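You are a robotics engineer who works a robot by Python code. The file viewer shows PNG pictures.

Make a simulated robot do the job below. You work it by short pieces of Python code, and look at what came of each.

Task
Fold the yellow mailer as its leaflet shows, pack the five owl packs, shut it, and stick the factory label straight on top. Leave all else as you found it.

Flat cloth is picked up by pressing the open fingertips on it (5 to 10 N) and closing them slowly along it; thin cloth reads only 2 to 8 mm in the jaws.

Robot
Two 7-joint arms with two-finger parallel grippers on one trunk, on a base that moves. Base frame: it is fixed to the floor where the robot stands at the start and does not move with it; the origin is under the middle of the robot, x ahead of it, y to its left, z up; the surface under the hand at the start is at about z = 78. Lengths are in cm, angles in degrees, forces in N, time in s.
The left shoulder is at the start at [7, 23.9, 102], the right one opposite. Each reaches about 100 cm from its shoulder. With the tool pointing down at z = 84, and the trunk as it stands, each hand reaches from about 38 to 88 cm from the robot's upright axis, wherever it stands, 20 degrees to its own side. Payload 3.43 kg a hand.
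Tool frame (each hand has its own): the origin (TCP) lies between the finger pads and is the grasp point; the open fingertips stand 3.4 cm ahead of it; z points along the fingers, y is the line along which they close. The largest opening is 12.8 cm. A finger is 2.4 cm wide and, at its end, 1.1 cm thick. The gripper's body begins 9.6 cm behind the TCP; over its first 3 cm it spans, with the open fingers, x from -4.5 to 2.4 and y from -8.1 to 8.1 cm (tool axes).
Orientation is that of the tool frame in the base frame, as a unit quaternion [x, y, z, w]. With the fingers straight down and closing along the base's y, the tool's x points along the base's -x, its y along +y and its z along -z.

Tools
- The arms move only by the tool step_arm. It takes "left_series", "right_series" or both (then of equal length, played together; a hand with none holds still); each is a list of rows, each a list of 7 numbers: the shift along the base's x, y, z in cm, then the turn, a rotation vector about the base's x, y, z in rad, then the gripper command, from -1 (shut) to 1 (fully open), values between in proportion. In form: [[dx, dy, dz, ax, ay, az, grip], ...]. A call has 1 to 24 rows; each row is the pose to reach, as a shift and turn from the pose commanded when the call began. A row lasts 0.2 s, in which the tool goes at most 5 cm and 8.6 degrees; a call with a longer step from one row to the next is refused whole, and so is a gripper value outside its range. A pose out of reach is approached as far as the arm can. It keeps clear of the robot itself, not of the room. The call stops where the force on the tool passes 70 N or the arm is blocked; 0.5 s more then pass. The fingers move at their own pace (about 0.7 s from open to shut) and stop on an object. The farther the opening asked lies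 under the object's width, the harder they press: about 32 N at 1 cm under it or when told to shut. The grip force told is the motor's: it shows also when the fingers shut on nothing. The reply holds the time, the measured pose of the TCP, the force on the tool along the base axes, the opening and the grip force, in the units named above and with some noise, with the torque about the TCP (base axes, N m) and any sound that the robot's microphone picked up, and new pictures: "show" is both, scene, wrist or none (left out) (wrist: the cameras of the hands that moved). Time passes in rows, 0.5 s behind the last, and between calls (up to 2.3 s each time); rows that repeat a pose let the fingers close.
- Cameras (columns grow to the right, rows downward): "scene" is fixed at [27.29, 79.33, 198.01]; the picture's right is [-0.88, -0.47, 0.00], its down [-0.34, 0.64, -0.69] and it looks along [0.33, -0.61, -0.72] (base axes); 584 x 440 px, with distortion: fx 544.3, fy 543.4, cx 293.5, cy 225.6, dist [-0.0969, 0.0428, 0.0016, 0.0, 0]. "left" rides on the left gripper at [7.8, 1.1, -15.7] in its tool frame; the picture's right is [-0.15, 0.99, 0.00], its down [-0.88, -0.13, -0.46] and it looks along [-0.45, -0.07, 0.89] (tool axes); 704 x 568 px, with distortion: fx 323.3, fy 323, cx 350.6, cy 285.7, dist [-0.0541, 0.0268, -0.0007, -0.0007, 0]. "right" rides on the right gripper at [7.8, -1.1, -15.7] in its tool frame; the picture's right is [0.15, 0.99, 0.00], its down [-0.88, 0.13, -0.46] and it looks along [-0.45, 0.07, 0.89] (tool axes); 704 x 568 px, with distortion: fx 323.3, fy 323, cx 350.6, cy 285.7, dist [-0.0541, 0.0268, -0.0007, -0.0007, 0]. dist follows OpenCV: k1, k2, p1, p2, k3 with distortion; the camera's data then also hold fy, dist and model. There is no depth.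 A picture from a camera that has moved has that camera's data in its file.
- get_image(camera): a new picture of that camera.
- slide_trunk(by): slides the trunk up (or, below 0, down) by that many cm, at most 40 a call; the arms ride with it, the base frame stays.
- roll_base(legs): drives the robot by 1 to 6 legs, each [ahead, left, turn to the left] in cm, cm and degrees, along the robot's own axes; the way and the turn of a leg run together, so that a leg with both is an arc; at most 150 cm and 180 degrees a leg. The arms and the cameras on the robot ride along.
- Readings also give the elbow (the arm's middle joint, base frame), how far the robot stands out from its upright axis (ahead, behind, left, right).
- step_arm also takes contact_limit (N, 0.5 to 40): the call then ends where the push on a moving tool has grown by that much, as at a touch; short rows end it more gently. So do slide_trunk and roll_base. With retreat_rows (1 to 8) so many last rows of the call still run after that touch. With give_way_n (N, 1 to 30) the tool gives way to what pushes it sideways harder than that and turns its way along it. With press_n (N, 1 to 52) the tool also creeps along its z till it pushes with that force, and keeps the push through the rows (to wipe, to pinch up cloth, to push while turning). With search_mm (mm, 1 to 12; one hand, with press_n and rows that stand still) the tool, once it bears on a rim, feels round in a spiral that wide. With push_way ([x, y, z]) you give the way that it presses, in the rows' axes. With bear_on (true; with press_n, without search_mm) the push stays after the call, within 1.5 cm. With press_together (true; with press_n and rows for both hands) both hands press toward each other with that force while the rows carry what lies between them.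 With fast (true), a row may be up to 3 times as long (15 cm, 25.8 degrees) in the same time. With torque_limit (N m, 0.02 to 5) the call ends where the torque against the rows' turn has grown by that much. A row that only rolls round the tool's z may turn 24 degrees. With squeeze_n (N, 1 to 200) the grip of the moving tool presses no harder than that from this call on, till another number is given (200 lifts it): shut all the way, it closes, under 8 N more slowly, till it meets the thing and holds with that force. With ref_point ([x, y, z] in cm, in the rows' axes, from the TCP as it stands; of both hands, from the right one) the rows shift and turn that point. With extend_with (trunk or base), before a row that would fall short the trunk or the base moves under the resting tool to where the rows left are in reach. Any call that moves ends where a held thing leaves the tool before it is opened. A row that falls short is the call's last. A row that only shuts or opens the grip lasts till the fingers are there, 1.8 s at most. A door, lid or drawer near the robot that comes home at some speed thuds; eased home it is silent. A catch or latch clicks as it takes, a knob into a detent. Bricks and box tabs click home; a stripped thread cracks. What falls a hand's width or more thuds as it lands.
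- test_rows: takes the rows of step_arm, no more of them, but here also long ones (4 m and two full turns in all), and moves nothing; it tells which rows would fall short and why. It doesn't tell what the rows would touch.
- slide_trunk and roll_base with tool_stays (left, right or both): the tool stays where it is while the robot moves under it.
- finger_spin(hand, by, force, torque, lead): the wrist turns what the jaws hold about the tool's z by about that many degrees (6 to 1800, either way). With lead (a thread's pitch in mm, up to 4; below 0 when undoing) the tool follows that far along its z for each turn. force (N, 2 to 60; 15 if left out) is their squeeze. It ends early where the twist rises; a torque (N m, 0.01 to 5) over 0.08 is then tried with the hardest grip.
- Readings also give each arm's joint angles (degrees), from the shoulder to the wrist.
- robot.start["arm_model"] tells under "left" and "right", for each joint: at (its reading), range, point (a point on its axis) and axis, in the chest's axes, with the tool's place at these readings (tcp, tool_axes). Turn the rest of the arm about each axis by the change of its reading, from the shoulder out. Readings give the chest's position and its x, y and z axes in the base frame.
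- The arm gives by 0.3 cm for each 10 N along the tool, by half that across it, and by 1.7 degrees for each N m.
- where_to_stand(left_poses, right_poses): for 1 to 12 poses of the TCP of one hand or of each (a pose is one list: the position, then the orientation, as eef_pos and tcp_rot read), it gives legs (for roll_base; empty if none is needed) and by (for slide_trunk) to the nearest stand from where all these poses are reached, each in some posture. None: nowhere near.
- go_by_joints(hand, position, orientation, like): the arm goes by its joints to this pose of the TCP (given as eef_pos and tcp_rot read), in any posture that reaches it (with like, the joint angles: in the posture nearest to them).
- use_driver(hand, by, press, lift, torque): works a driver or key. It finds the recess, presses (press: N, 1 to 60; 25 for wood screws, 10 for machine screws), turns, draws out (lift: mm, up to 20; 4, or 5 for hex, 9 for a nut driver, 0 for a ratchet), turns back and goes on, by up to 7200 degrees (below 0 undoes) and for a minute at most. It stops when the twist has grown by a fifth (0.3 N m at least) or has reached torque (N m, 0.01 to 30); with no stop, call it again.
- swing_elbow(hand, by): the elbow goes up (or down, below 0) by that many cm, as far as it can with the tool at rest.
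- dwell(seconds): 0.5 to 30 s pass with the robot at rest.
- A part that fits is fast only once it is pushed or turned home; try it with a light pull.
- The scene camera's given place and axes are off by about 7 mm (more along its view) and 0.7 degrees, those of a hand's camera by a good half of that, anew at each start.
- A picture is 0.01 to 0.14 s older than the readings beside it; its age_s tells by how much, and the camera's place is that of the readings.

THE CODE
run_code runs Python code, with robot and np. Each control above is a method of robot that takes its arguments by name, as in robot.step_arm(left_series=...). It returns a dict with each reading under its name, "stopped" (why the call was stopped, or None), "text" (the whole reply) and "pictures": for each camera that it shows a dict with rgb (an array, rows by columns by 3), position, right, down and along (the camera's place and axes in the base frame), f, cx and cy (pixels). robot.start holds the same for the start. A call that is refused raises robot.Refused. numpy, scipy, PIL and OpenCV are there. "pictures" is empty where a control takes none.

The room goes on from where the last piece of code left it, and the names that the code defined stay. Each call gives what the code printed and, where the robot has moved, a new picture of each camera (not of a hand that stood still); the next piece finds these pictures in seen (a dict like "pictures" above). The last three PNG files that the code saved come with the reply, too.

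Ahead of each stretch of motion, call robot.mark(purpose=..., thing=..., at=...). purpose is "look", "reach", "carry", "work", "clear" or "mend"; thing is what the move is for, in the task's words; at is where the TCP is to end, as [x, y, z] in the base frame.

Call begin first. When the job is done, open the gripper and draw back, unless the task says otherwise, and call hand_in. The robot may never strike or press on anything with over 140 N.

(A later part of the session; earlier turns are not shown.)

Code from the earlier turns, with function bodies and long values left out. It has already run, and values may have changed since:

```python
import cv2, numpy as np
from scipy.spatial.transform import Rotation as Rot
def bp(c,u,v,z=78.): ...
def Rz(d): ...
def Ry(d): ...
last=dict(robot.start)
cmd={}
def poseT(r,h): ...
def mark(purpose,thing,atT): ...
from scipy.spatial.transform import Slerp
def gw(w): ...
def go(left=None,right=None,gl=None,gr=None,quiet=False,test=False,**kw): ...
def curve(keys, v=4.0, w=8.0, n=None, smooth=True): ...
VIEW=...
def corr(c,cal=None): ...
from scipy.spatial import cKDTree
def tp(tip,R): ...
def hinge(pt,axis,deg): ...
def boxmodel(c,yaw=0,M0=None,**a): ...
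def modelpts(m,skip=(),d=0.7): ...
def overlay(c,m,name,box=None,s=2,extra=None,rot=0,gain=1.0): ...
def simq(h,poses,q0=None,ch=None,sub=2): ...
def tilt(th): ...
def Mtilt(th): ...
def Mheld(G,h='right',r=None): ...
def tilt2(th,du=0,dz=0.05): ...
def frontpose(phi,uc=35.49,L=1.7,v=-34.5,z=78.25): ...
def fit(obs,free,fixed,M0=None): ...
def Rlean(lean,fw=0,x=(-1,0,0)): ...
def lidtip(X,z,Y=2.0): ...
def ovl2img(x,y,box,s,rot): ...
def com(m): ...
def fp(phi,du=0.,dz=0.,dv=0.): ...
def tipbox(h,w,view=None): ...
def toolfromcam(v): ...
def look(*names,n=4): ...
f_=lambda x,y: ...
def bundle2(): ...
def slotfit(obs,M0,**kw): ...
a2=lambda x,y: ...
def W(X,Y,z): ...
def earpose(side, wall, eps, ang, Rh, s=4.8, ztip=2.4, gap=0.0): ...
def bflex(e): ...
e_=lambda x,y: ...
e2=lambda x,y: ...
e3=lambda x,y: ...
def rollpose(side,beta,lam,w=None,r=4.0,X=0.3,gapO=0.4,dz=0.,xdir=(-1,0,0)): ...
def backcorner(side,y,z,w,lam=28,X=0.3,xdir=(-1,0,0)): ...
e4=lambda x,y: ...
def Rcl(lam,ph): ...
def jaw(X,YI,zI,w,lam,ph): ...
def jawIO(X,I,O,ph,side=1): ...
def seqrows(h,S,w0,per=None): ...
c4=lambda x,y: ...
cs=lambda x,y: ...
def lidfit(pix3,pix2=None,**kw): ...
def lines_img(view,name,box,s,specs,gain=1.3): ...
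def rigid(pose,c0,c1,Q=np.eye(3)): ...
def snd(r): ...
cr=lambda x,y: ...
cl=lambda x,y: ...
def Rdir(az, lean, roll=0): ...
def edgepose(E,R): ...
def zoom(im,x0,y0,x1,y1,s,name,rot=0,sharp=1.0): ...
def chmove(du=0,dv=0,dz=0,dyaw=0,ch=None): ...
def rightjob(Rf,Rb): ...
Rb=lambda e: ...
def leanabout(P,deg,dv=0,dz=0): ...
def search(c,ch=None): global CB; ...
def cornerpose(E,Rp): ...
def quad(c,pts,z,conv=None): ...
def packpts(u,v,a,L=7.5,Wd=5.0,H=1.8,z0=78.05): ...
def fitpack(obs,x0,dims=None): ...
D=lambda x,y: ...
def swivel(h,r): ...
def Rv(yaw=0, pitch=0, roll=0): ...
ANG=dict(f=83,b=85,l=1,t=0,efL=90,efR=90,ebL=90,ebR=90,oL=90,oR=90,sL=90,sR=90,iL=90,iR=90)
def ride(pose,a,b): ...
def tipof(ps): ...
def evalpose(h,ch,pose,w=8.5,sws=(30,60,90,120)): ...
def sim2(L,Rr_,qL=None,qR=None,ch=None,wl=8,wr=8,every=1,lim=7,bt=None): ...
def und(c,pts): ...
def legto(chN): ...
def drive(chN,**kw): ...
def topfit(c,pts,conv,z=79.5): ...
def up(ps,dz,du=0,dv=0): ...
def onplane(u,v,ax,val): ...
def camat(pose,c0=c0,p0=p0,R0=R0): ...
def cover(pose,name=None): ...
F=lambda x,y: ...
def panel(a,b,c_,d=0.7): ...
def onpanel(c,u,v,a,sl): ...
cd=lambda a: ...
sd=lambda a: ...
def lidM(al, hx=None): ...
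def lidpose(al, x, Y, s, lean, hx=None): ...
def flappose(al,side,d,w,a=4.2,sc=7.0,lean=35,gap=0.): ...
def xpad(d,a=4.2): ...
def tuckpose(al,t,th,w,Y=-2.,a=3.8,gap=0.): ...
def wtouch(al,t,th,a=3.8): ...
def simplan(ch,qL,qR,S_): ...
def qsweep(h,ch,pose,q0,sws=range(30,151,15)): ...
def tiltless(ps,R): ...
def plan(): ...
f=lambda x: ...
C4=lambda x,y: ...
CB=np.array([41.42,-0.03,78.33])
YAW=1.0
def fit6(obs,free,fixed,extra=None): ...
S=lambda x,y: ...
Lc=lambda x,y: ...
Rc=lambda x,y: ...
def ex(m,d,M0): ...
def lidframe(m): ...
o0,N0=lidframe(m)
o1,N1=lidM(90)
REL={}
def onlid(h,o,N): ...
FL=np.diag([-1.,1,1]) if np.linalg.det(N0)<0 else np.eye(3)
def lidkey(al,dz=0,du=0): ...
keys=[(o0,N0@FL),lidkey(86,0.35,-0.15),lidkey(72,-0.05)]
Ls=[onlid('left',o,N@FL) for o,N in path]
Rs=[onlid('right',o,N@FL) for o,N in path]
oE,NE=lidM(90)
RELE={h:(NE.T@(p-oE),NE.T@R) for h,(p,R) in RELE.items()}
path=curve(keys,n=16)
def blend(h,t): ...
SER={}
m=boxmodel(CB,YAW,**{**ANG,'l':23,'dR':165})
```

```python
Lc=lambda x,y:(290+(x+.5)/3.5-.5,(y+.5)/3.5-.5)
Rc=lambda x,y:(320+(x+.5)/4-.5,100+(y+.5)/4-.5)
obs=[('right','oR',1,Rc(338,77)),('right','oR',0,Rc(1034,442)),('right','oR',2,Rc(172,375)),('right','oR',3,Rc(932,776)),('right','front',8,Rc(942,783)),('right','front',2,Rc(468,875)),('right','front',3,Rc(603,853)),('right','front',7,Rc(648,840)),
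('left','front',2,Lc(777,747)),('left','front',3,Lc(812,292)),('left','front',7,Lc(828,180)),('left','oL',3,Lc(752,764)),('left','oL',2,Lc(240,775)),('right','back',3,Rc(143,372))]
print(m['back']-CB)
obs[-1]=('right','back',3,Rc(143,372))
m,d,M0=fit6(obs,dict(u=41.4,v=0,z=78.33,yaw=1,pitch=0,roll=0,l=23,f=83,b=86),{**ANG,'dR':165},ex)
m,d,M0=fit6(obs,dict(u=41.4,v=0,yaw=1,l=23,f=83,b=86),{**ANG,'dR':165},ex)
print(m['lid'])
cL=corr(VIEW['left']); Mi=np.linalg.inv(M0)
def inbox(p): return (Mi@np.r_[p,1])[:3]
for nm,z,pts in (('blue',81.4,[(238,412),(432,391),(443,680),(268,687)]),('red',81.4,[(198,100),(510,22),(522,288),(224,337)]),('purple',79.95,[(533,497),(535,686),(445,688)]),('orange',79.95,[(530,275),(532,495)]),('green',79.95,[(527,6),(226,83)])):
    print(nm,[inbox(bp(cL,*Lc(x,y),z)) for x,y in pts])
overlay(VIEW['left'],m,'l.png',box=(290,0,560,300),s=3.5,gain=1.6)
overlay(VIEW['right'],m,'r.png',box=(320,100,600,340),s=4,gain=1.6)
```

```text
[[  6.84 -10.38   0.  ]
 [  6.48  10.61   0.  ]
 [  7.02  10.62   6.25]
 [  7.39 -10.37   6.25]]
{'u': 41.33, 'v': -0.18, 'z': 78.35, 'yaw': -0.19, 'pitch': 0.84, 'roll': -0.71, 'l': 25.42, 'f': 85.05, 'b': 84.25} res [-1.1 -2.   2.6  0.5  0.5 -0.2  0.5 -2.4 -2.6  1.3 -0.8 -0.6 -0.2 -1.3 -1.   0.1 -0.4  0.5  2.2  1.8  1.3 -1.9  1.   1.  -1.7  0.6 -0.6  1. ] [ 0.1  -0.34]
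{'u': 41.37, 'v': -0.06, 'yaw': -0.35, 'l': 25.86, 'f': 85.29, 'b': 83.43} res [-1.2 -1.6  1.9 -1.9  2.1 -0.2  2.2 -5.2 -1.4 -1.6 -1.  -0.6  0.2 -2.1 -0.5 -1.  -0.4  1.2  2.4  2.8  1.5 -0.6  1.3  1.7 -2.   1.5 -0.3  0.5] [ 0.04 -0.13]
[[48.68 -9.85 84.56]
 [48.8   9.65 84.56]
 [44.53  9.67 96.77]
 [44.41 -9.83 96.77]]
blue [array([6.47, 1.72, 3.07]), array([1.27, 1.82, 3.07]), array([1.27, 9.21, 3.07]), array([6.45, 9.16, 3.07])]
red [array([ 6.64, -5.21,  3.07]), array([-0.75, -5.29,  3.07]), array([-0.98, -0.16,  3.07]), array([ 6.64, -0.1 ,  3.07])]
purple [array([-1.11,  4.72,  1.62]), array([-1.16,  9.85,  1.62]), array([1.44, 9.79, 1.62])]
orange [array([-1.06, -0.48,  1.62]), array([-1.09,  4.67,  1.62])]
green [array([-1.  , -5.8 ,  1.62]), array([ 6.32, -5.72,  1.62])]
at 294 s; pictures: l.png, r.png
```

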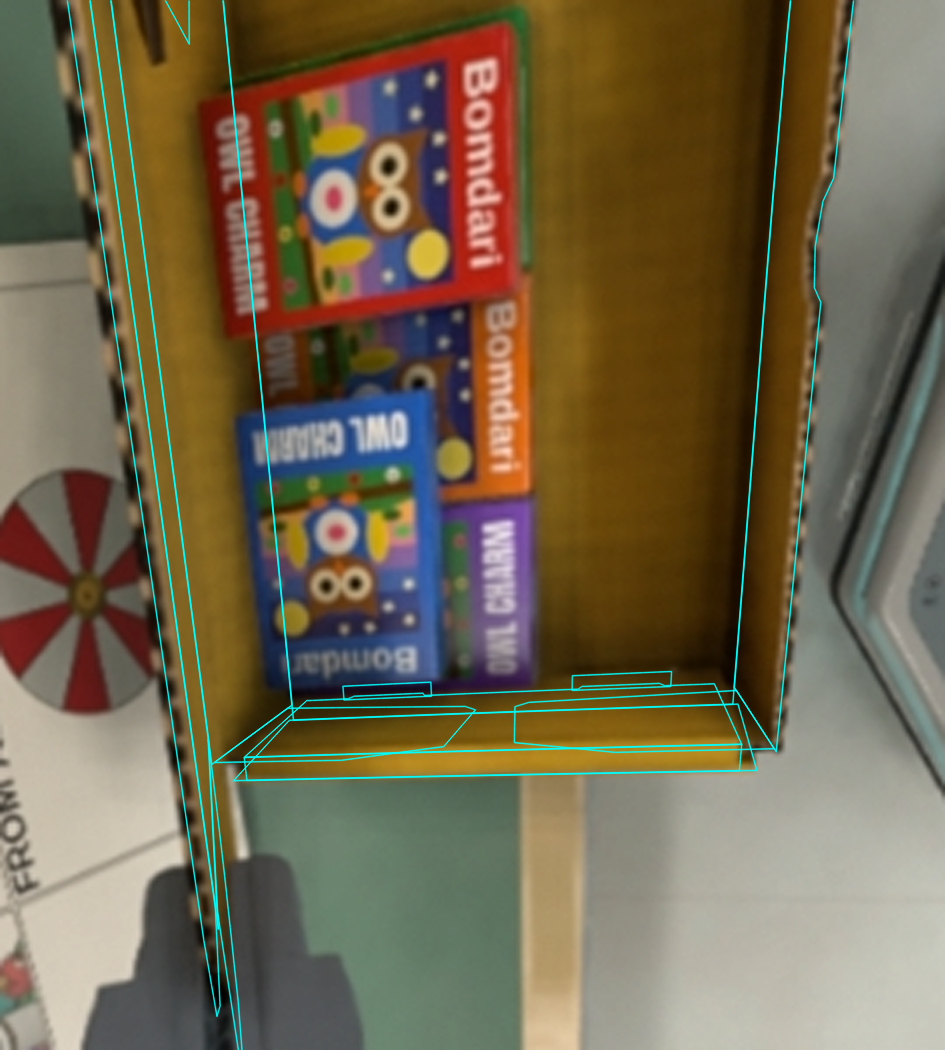

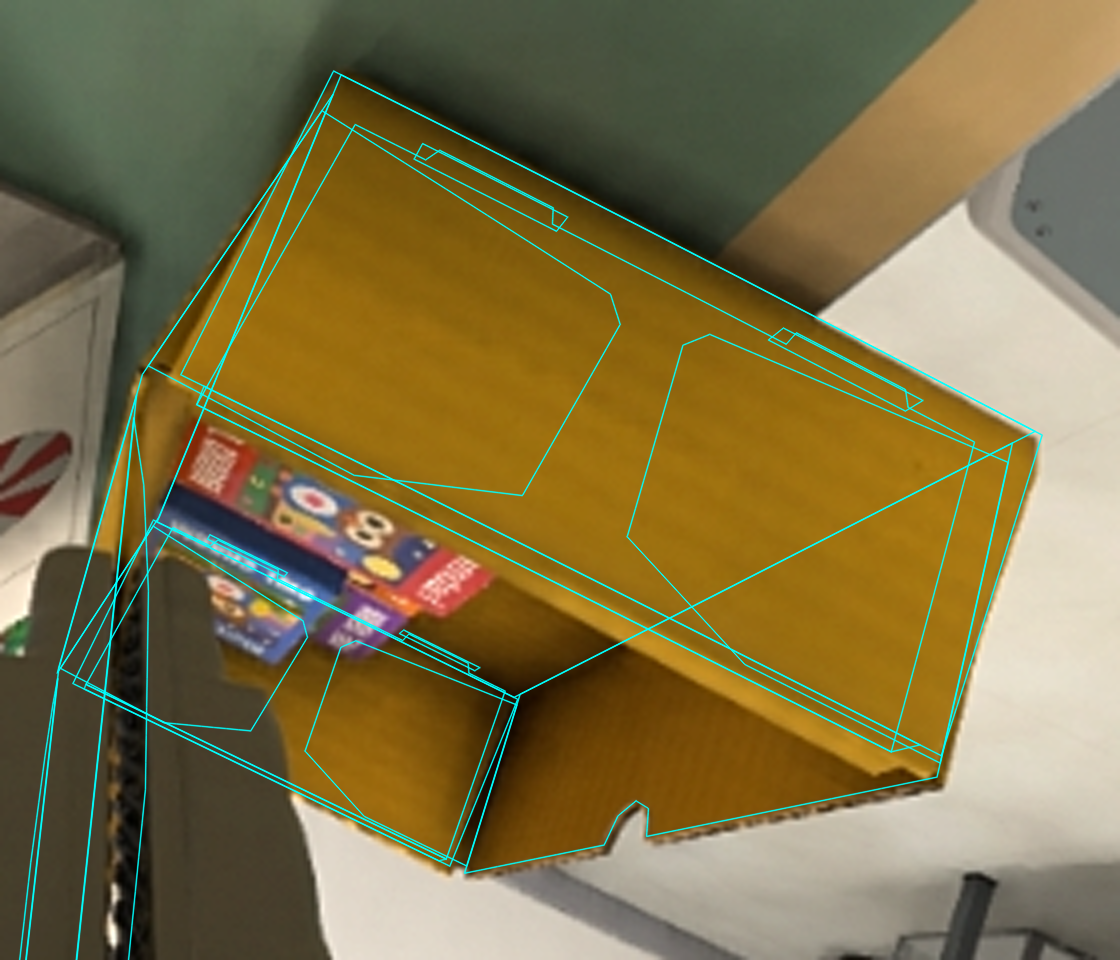

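```python
CB=np.array([41.35,-0.1,78.33]); YAW=-0.3; HX=7.25; AL=71.3
o,M=lidM(AL)
for h in ('left','right'): print(h,M.T@(tipof(poseT(last,h))-o),M.T@(tipof(cmd[h])-o))
RG=[(0.5,-9.9,4.1,-51),(1.05,-9.7,4.6,-48),(1.1,-9.2,5.2,-45),(1.1,-8.5,5.7,-42),(1.05,-7.7,6.05,-39),(0.8,-7.0,6.25,-36.5),(0.45,-6.5,6.3,-35),(0.15,-6.35,6.3,-35)]
Rs=[lidpose(AL,x,Y,s,ln) for x,Y,s,ln in RG]
Rd=Rz(YAW)@Ry(-17)@Rv(90,0); fw=Rd[:,1]*np.sign(-Rd[0,1]); print(fw)
def dragpose(Y,dz=0): return tp(W(-0.35,Y,1.62+dz)+0.9*fw,Rd)
KL=[cmd['left'],lidpose(AL,0.1,11.6,13.2,2),lidpose(AL,2.5,11.8,12.8,2),lidpose(AL,6.5,9.2,9,0),lidpose(AL,9.0,7.4,3,0),dragpose(7.3,0.5)]
Ls=curve(KL,v=2.6,w=5)
for p in Ls: print(M.T@(tipof(p)-o))
BT=cKDTree(modelpts(boxmodel(CB,YAW,**{**ANG,'l':25,'b':84,'f':85,'dR':172})))
qL,qR=sim2(None,Rs,wl=0.3,wr=2,every=4)
sim2(Ls+[dragpose(5.3)],[Rs[-1]],qL=qL,qR=qR,wl=1.8,wr=.7,every=2,bt=BT)
```

```text
left [-0.01  9.39 12.78] [ 0.16  9.55 12.88]
right [-0.05 -9.79  3.75] [-0.15 -9.63  3.93]
[-0.96  0.01 -0.29]
[ 0.08 10.81 13.13]
[ 1.54 11.78 13.05]
[ 3.72 11.47 12.09]
[ 5.32 10.29 10.69]
[6.54 9.16 8.92]
[7.51 8.31 6.83]
[8.41 7.63 4.64]
[9.2  7.37 2.33]
[ 9.45  7.31 -0.12]
[ 9.43  7.3  -1.47]
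0  R tip [ 46.8 -10.   88.3] el [  8. -32. 111.] q [  23   27  -30   74   87  -71 -107]  {'box': 0.5}
   pair 19.3
4  R tip [45.6 -7.8 90. ] el [  6. -33. 111.] q [ 21  29 -35  92  70 -67 -85]  {'box': 0.1}
   pair 16.4
7  R tip [46.4 -6.5 90.5] el [  7. -32. 111.] q [ 22  28 -37  95  63 -68 -78]  {'box': 0.6}
   pair 14.2
0  L tip [44.4 10.7 97. ] el [ 42.  44. 124.] q [  58   27  -91  119 -141   94   15]  {'box': 0.9}
   R tip [46.4 -6.5 90.5] el [  7. -32. 111.] q [ 22  28 -37  95  63 -68 -78]  {'box': 0.1}
   pair 15.9
2  L tip [41.3 11.4 94.9] el [ 41.  45. 123.] q [  55   27  -94  122 -146   94   18]  {'box': 1.6}
   pair 16.2
4  L tip [39.6  9.1 90.9] el [ 40.  42. 120.] q [  52   22  -96  116 -149   94   19]  {'box': 3.3}
   pair 12.0
6  L tip [39.2  7.5 86.3] el [ 39.  40. 118.] q [  49   19  -98  109 -152   90   19]  {'box': 1.9}
   pair 8.4
8  L tip [39.7  7.2 81.5] el [ 37.  39. 116.] q [  46   18  -99  100 -153   83   17]  {'table': 3.0, 'box': 1.8}
   pair 7.3
10  L tip [40.2  5.2 79.7] el [ 37.  37. 116.] q [  46   15  -99   95 -153   80   15]  {'table': 1.2, 'box': 0.8}
   pair 5.4
at 294 s; pictures: none, as the robot has not moved
```

```python
mark('mend','lid of the yellow mailer',Rs[-1][0])
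r=go(right=Rs+[Rs[-1]]*2,gr=[gw(0.8),gw(1.5),gw(2.5),gw(2.5),gw(2.5),gw(2.5),gw(2.0),gw(1.4),-1,-1],squeeze_n=200)
look('left','right')
m=boxmodel(CB,YAW,**{**ANG,'l':25,'b':84,'f':85,'dR':172})
overlay(VIEW['left'],m,'l.png',box=(250,0,600,330),s=3,gain=1.5)
overlay(VIEW['right'],m,'r.png',box=(280,40,630,380),s=3,gain=1.5)
```

```text
t 297.0 stopped: None {"right joints allow a turn about the tool's z of": [240.0, -100.0], 'stops so far': 1}
  left tip [44.44  9.5  96.66] z [ 0.31  0.01 -0.95] F [0.27 1.13 1.7 ] M [ 0.23 -0.   -0.02] w 0.23 32.2 el [ 42.3   42.34 123.65] q [  58   24  -92  117 -140   96   16]
  right tip [46.29 -6.56 90.1 ] z [ 0.26  0.57 -0.78] F [ 0.26 -1.49  1.  ] M [-0.17  0.08  0.07] w 0.74 21.1 el [  6.6  -32.57 110.94] q [ 22  28 -37  95  63 -68 -79]
at 297 s; pictures: scene, right, l.png, r.png
```

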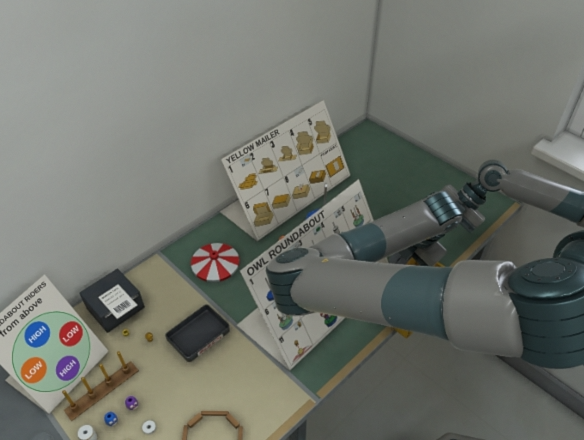

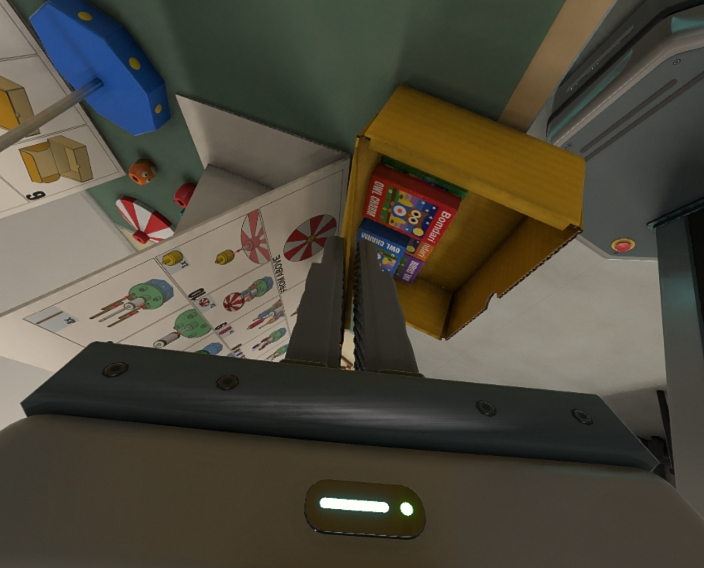

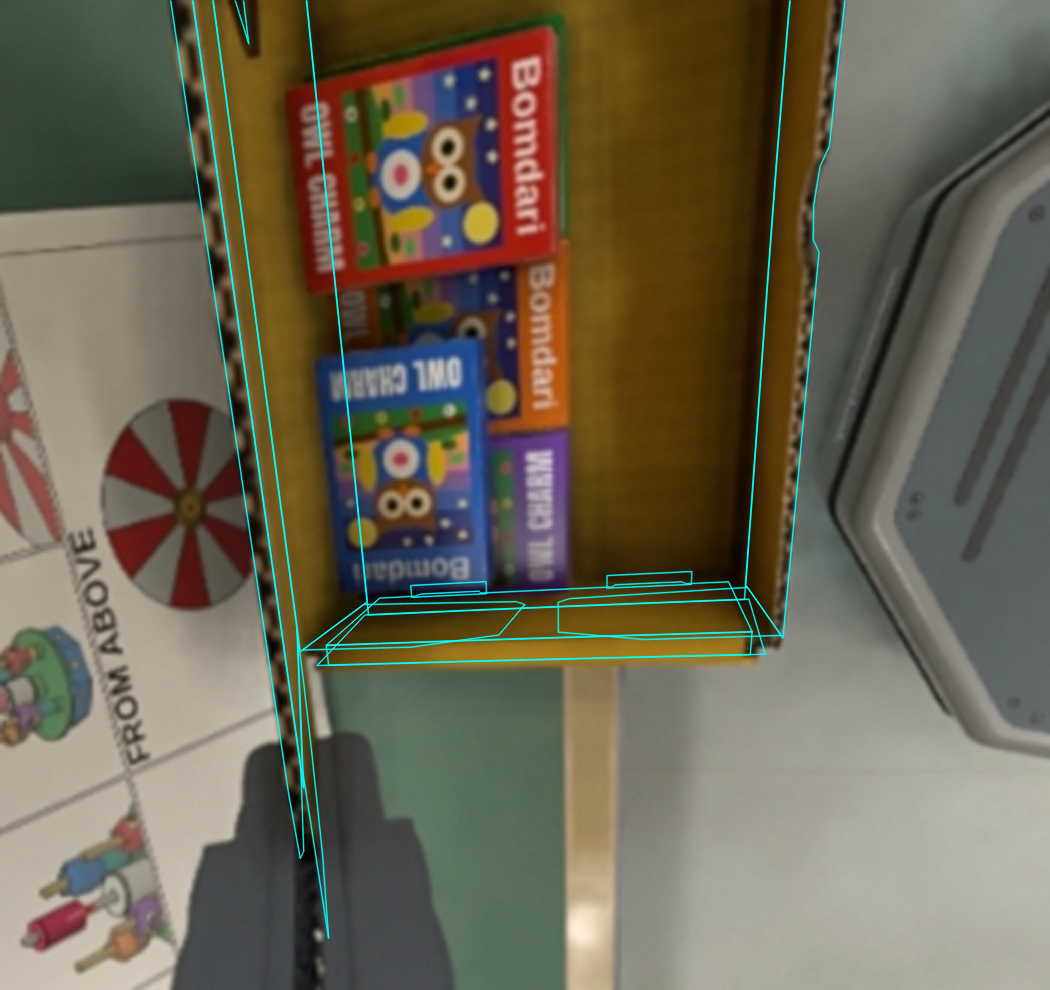

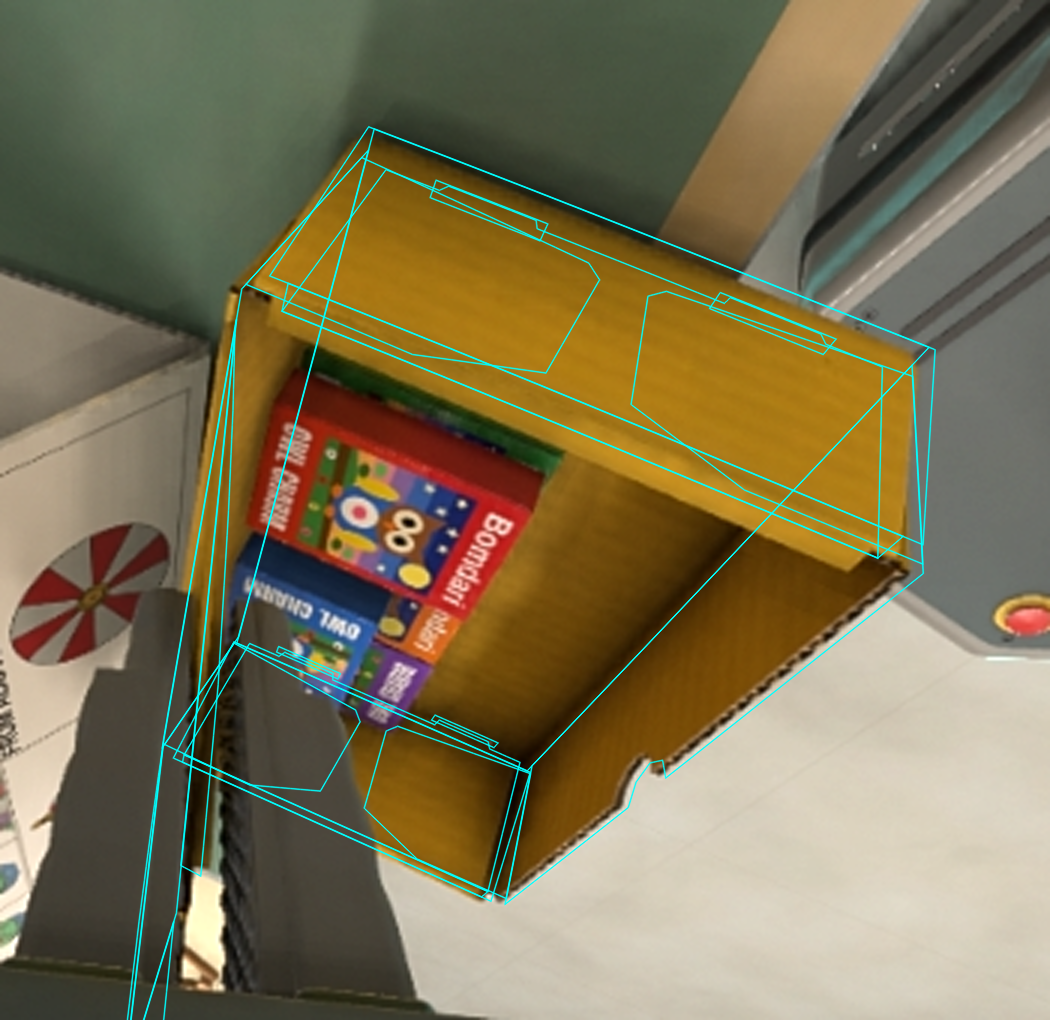

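```python
Lc=lambda x,y:(250+(x+.5)/3-.5,(y+.5)/3-.5)
Rc=lambda x,y:(280+(x+.5)/3-.5,40+(y+.5)/3-.5)
obs=[('right','oR',1,Rc(358,140)),('right','oR',0,Rc(915,358)),('right','front',8,Rc(905,573)),('right','front',2,Rc(500,902)),('right','front',3,Rc(622,803)),('right','front',7,Rc(660,772)),
('left','front',2,Lc(777,645)),('left','oL',3,Lc(757,660)),('left','oL',2,Lc(322,670)),('right','back',3,Rc(235,293))]
m,d,M0=fit6(obs,dict(u=41.4,v=0,z=78.33,yaw=1,pitch=0,roll=0,l=23,f=83,b=86),{**ANG,'dR':172},ex)
m,d,M0=fit6(obs,dict(u=41.4,v=0,yaw=1,l=23,f=83,b=86),{**ANG,'dR':172},ex)
cL=corr(VIEW['left']); Mi=np.linalg.inv(M0)
for nm,z,pts in (('blue',81.4,[(316,357),(478,337),(490,583),(340,592)]),('purple',79.95,[(567,430),(571,588)]),('green',79.95,[(563,14)])):
    print(nm,[inbox(bp(cL,*Lc(x,y),z)) for x,y in pts])
print(m['lid'])
```

```text
{'u': 41.48, 'v': 0.27, 'z': 78.07, 'yaw': -0.18, 'pitch': -0.06, 'roll': -0.1, 'l': 26.74, 'f': 84.56, 'b': 83.59} res [ 1.1 -1.4  0.5 -1.7 -0.1  0.1  0.6 -0.8 -0.2  0.2 -0.8  0.7  0.5  0.7  0.8  1.1 -1.4  1.4 -0.   0.7] [ 0.83 -1.73]
{'u': 41.49, 'v': 0.13, 'yaw': -0.03, 'l': 25.78, 'f': 85.19, 'b': 84.6} res [-0.1 -1.8  1.5 -1.6  0.   0.6 -0.   0.8 -0.8  1.6 -1.3  2.   0.2 -0.2  1.3  0.2 -2.3  0.9 -0.4  1.4] [ 0.87 -1.85]
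blue [array([6.5 , 1.64, 3.07]), array([1.38, 1.72, 3.07]), array([1.39, 9.09, 3.07]), array([6.61, 9.11, 3.07])]
purple [array([-1.05,  4.72,  1.62]), array([-1.12,  9.75,  1.62])]
green [array([-1.1 , -5.79,  1.62])]
[[48.73 -9.62 84.57]
 [48.74  9.88 84.57]
 [44.24  9.88 96.7 ]
 [44.23 -9.62 96.7 ]]
at 297 s; pictures: none, as the robot has not moved
```

```python
CB=np.array([41.5,0.2,78.33]); YAW=-0.1; HX=7.25; AL=70.5
Rd=Rz(YAW)@Ry(-17)@Rv(90,0); fw=Rd[:,1]*np.sign(-Rd[0,1])
def dragpose(Y,dz=0): return tp(W(-0.3,Y,1.6+dz)+0.9*fw,Rd)
o,M=lidM(AL); print(M.T@(tipof(cmd['left'])-o))
KL=[cmd['left'],lidpose(AL,0.0,11.7,13.3,2),lidpose(AL,2.5,12,12.9,2),lidpose(AL,6.5,9.2,9,0),lidpose(AL,9.0,7.4,3,0),dragpose(7.2,0.7)]
Ls=[cmd['left']]+curve(KL,v=2.4,w=5)
Ls=Ls[:1]+[lidpose(AL,-0.05,10.3,13.05,1),lidpose(AL,0,11.6,13.3,2)]+Ls[2:]
for p in Ls: print(M.T@(tipof(p)-o))
mark('mend','owl packs',Ls[-1][0])
r=go(left=Ls,gl=gw(1.8))
look('left','right')
m=boxmodel(CB,YAW,**{**ANG,'l':25,'b':84.5,'f':85,'dR':172})
overlay(VIEW['left'],None,'l.png',s=1.5,gain=1.5)
overlay(VIEW['right'],m,'r.png',box=(280,40,630,380),s=3,gain=1.5)
```

```text
[ 0.09  9.24 12.92]
[ 0.09  9.24 12.92]
[-0.05 10.3  13.05]
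[-0.  11.6 13.3]
[ 0.75 11.89 13.25]
[ 2.9  11.96 12.69]
[ 4.55 11.06 11.51]
[ 5.82  9.87 10.12]
[6.8  8.93 8.36]
[7.66 8.19 6.42]
[8.48 7.62 4.4 ]
[9.22 7.34 2.29]
[9.39 7.22 0.05]
[ 9.34  7.2  -1.18]
t 300.3 stopped: None {"left joints allow a turn about the tool's z of": [220.0, -170.0], 'stops so far': 1}
  left tip [40.33  7.41 80.29] z [ 0.29 -0.   -0.96] F [ 0.28 -0.23 -0.9 ] M [-0.   -0.02  0.  ] w 1.83 0.0 el [ 36.82  39.44 116.09] q [  46   18  -99   99 -153   81   16]
  right tip [46.34 -6.52 90.11] z [ 0.27  0.57 -0.78] F [ 0.82 -0.27  1.1 ] M [-0.08 -0.05  0.04] w 0.73 21.3 el [  6.65 -32.22 110.3 ] q [ 22  28 -37  95  63 -68 -79]
at 300 s; pictures: scene, left, l.png, r.png
```

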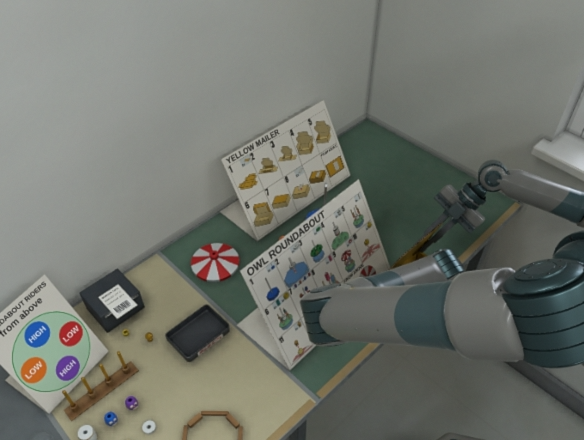

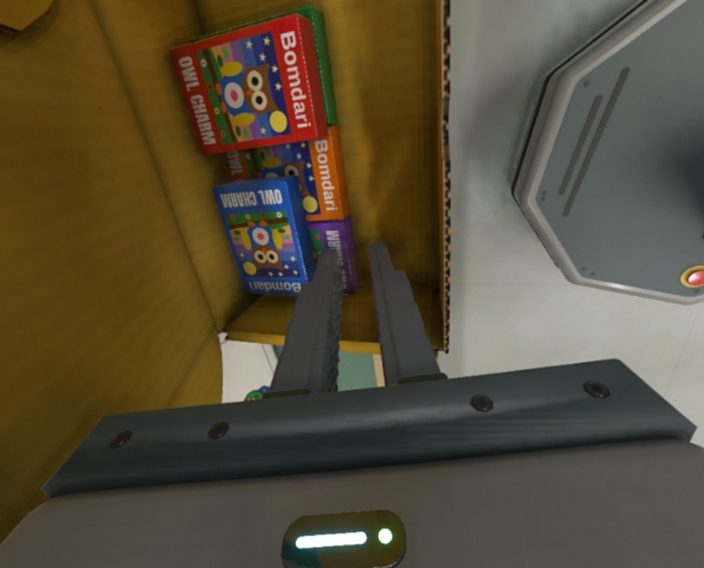

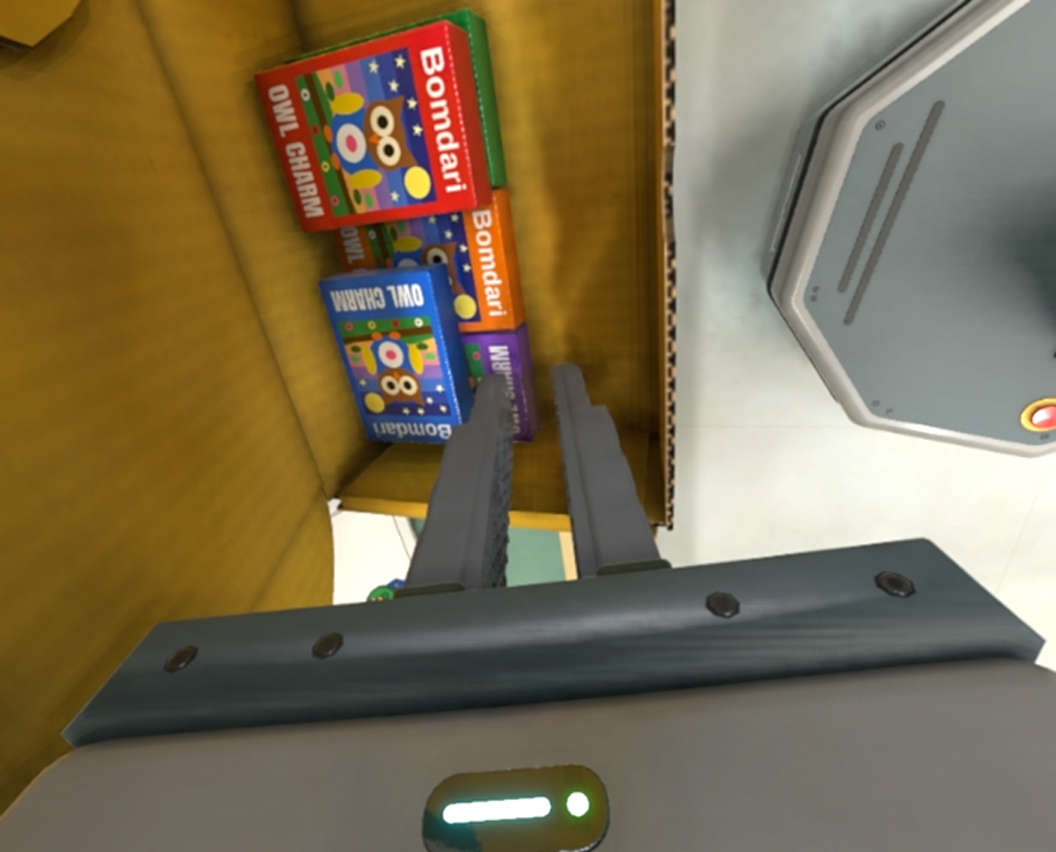

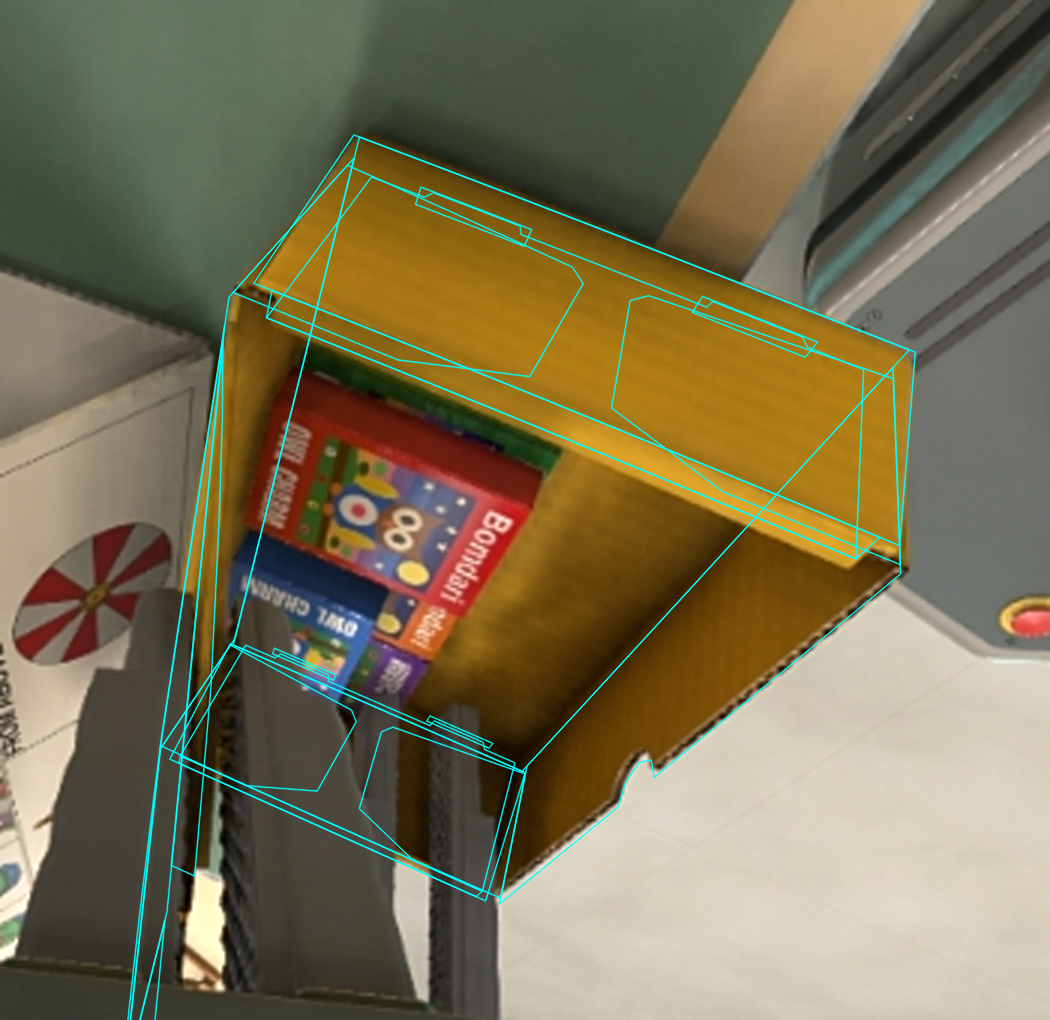

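```python
p0=cmd['left']
Ls=[p0]*4+[up(p0,0,0,-2.15*t) for t in (0.1,0.27,0.48,0.7,0.88,1)]
mark('mend','owl packs',up(Ls[-1],-0.7)[0])
r=go(left=Ls,press_n=6,push_way=[0,0,-1])
look('left','right')
overlay(VIEW['left'],None,'l.png',s=1.5,gain=1.5)
overlay(VIEW['right'],m,'r.png',box=(280,40,630,380),s=3,gain=1.5)
```

```text
t 302.8 stopped: None {"left joints allow a turn about the tool's z of": [220.0, -170.0], 'stops so far': 1}
  left tip [40.43  5.32 79.6 ] z [ 0.3   0.   -0.95] F [-0.95  3.68  4.8 ] M [ 0.09 -0.08  0.07] w 1.82 0.1 el [ 36.7   37.41 115.6 ] q [  46   15  -99   95 -153   81   16]
  right tip [46.3  -6.53 90.11] z [ 0.27  0.57 -0.78] F [ 0.77 -1.12  0.1 ] M [-0.1  -0.03  0.05] w 0.74 21.2 el [  6.65 -32.22 110.3 ] q [ 22  28 -37  95  63 -68 -79]
  synced left
at 303 s; pictures: scene, left, l.png, r.png
```

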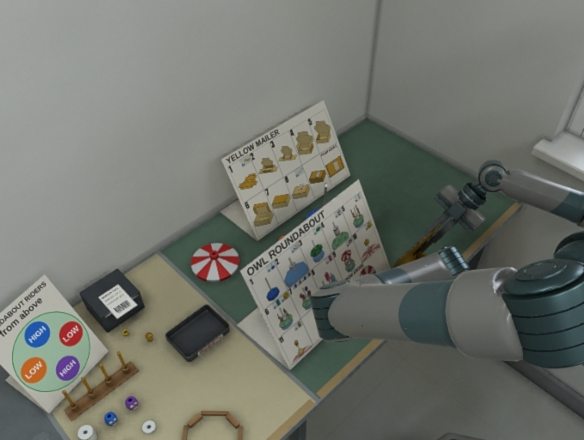

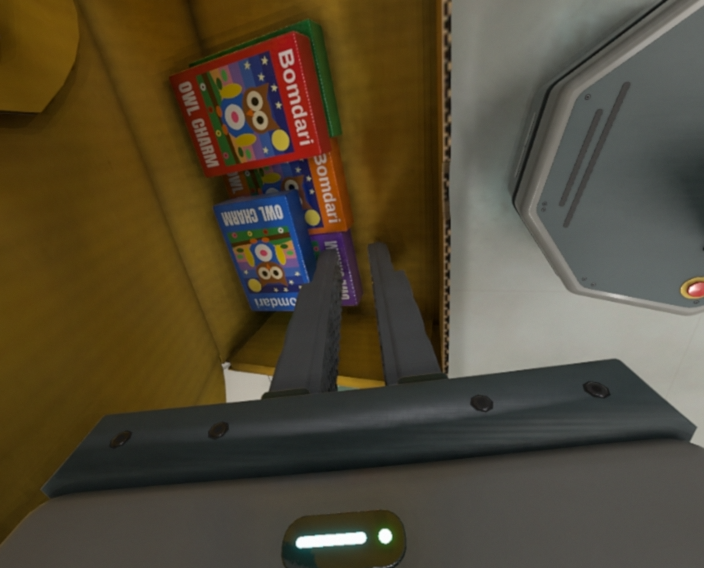

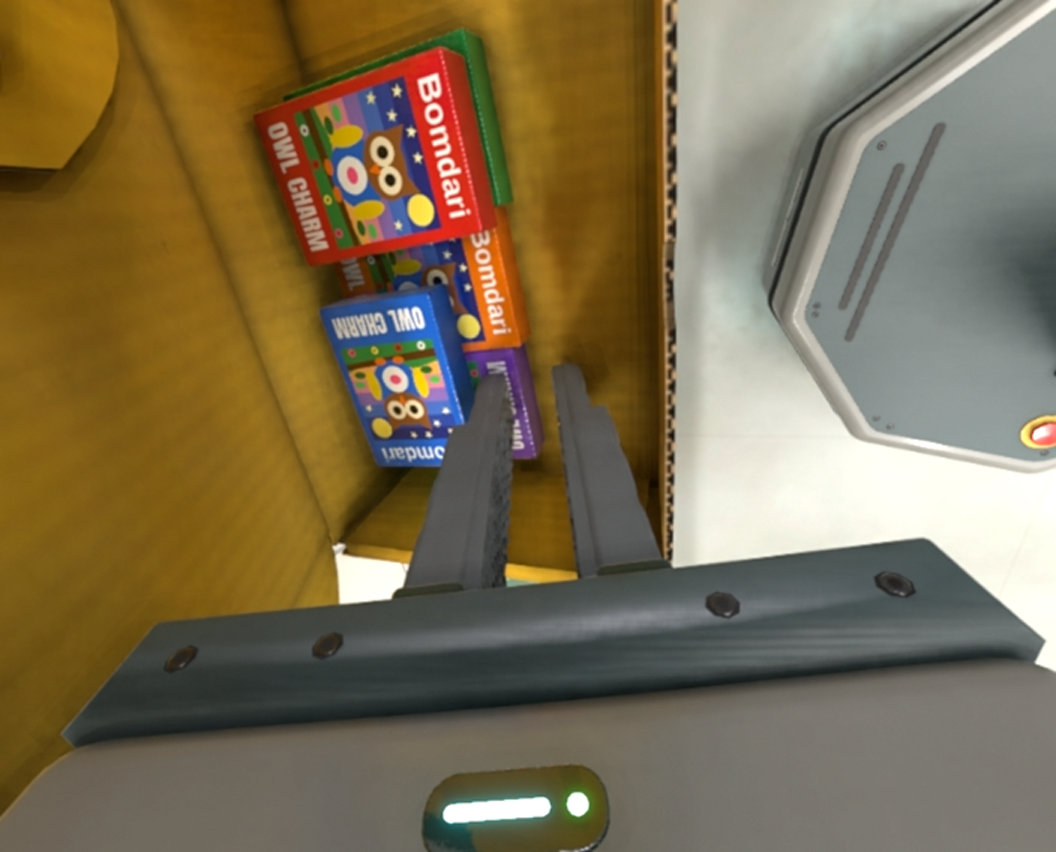

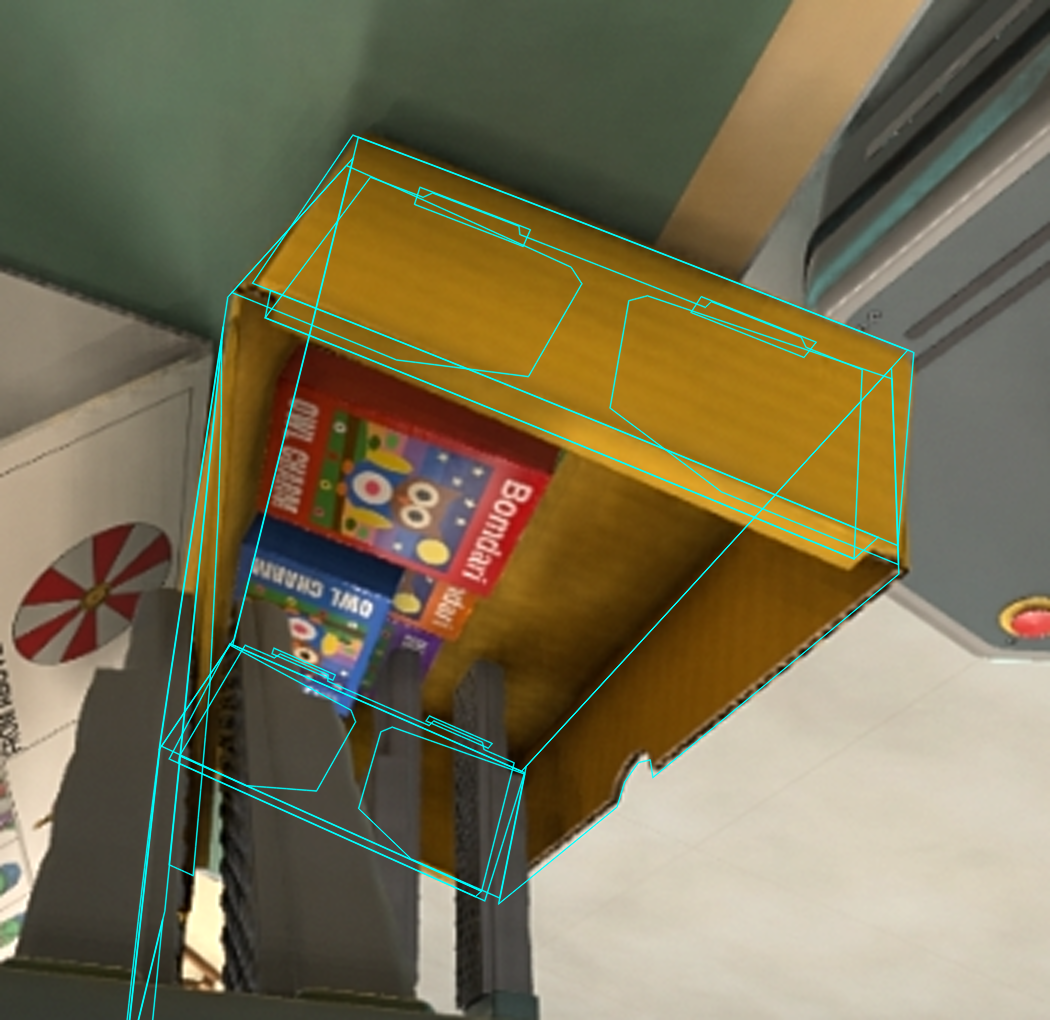

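```python
cL=corr(VIEW['left'])
def inb(p): return Rz(YAW).T@(p-CB)
L15=lambda x,y:((x+.5)/1.5-.5,(y+.5)/1.5-.5)
for nm,z,pts in (('blue',81.4,[(321,307),(431,288),(378,465)]),('red',81.4,[(255,113),(441,47),(474,230),(309,264)]),('purple',79.95,[(507,348),(527,458)]),('orange',79.95,[(517,346)]),('green',79.95,[(463,30),(498,203),(284,99)])):
    print(nm,[inb(bp(cL,*L15(x,y),z)) for x,y in pts])
P_=np.array([W(X,9.97,0.15) for X in np.linspace(-6.4,6.4,20)]+[W(X,9.5,1.62) for X in np.linspace(-1,6.4,10)])
overlay(VIEW['left'],m,'l.png',box=(190,200,480,420),s=4,gain=2.2,extra=P_)
```

```text
blue [array([6.36, 0.49, 3.07]), array([1.25, 0.18, 3.07]), array([6.14, 7.95, 3.07])]
red [array([ 6.43, -6.24,  3.07]), array([-0.84, -6.57,  3.07]), array([-0.83, -1.55,  3.07]), array([ 6.25, -1.18,  3.07])]
purple [array([-0.68,  3.06,  1.62]), array([-0.73,  8.19,  1.62])]
orange [array([-1.11,  3.  ,  1.62])]
green [array([-1.03, -7.18,  1.62]), array([-1.27, -2.21,  1.62]), array([ 6.25, -6.73,  1.62])]
at 303 s; pictures: l.png
```

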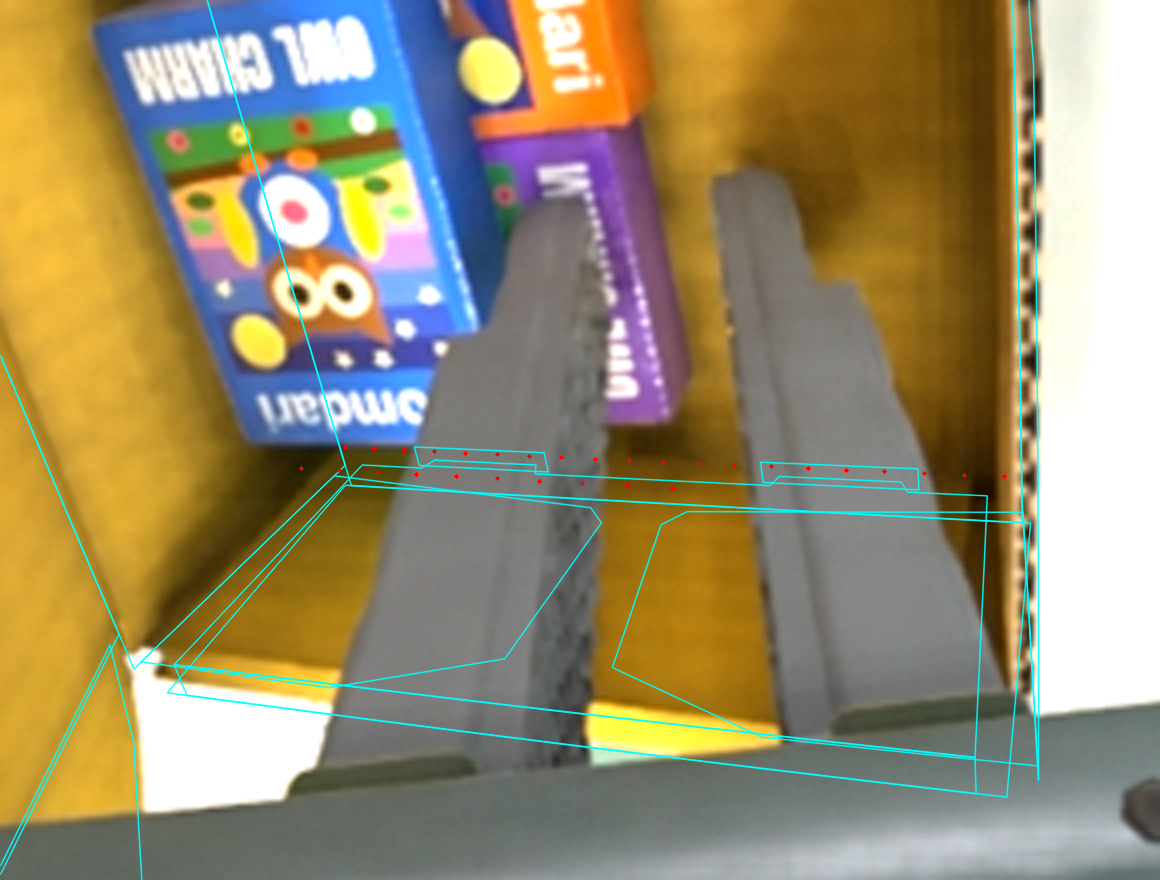

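```python
o,M=lidM(AL); print(M.T@(tipof(cmd['left'])-o), M.T@(tipof(poseT(last,'right'))-o))
KL=[cmd['left'],lidpose(AL,9.3,5.4,1.2,0),lidpose(AL,7.2,9.3,6,5),lidpose(AL,3.2,15.9,8.4,12),lidpose(AL,0,17.5,8.4,15),lidpose(AL,-2.0,16.8,8.4,15),flappose(AL,1,0,0,sc=8.7,lean=15,gap=0.7)]
Ls=curve(KL,v=2.6,w=5)
for p in Ls: print(M.T@(tipof(p)-o))
fold=[flappose(AL,1,d,0,sc=8.7,lean=15) for d in (4,20,38,56,73,88,99,105)]
sim2(Ls+fold,None,wl=0.1,wr=0.7,every=3,bt=BT)
```

```text
[ 9.52  5.12 -1.93] [ 0.45 -6.72  6.01]
[ 9.55  5.18 -0.51]
[9.02 5.6  1.97]
[8.21 6.94 3.95]
[7.44 8.72 5.56]
[ 6.58 10.7   6.81]
[ 5.5  12.81  7.59]
[ 4.16 14.85  8.14]
[ 2.38 16.56  8.48]
[ 0.05 17.5   8.4 ]
[-2.   16.46  8.4 ]
[-1.95 15.03  8.39]
0  L tip [39.9  5.4 80.9] el [ 37.  37. 116.] q [  46   16  -99   97 -154   83   17]  {'table': 2.5, 'box': 2.2}
   pair 5.5
3  L tip [39.9  8.9 87.4] el [ 39.  43. 119.] q [  49   24  -98  113 -154   86   18]  {'box': 1.2}
   pair 11.6
6  L tip [42.1 15.  90.9] el [ 38.  53. 123.] q [  51   38  -97  122 -155   76   15]  {'box': 2.8}
   pair 19.5
9  L tip [47.9 16.6 93.2] el [ 39.  56. 127.] q [  56   44  -95  119 -148   65    8]  {'box': 1.0}
   pair 21.0
12  L tip [45.8 15.  92.4] el [ 39.  55. 125.] q [  54   41  -96  120 -151   68   11]  {'box': 0.2}
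   pair 19.4
15  L tip [43.2 12.4 91.5] el [ 39.  52. 123.] q [  52   37  -96  121 -154   72   14]  {'box': 1.5}
   pair 16.8
18  L tip [42.2 10.1 91.2] el [ 39.  50. 122.] q [  51   34  -96  119 -155   74   15]  {'box': 2.4}
   pair 14.6
at 303 s; pictures: none, as the robot has not moved
```

```python
mark('reach','left dust flap of the yellow mailer',Ls[-1][0])
r=go(left=Ls,gl=[gw(1.8)]*4+[-1]*7)
look('left','right')
overlay(VIEW['left'],m,'l.png',s=1.5,gain=1.3)
```

```text
t 305.9 stopped: None {"left joints allow a turn about the tool's z of": [230.0, -220.0], 'stops so far': 1}
  left tip [47.64 15.26 92.92] z [ 0.32 -0.26 -0.91] F [ 0.22 -0.04  0.8 ] M [-0.03  0.01  0.01] w 0.01 24.4 el [ 38.74  54.69 126.04] q [  55   42  -95  119 -149   67    9]
  right tip [46.53 -6.43 90.19] z [ 0.27  0.57 -0.77] F [1.04 0.01 0.9 ] M [-0.05 -0.06  0.06] w 0.74 21.1 el [  6.52 -32.26 110.46] q [ 21  28 -37  95  63 -68 -79]
at 306 s; pictures: scene, left, l.png
```

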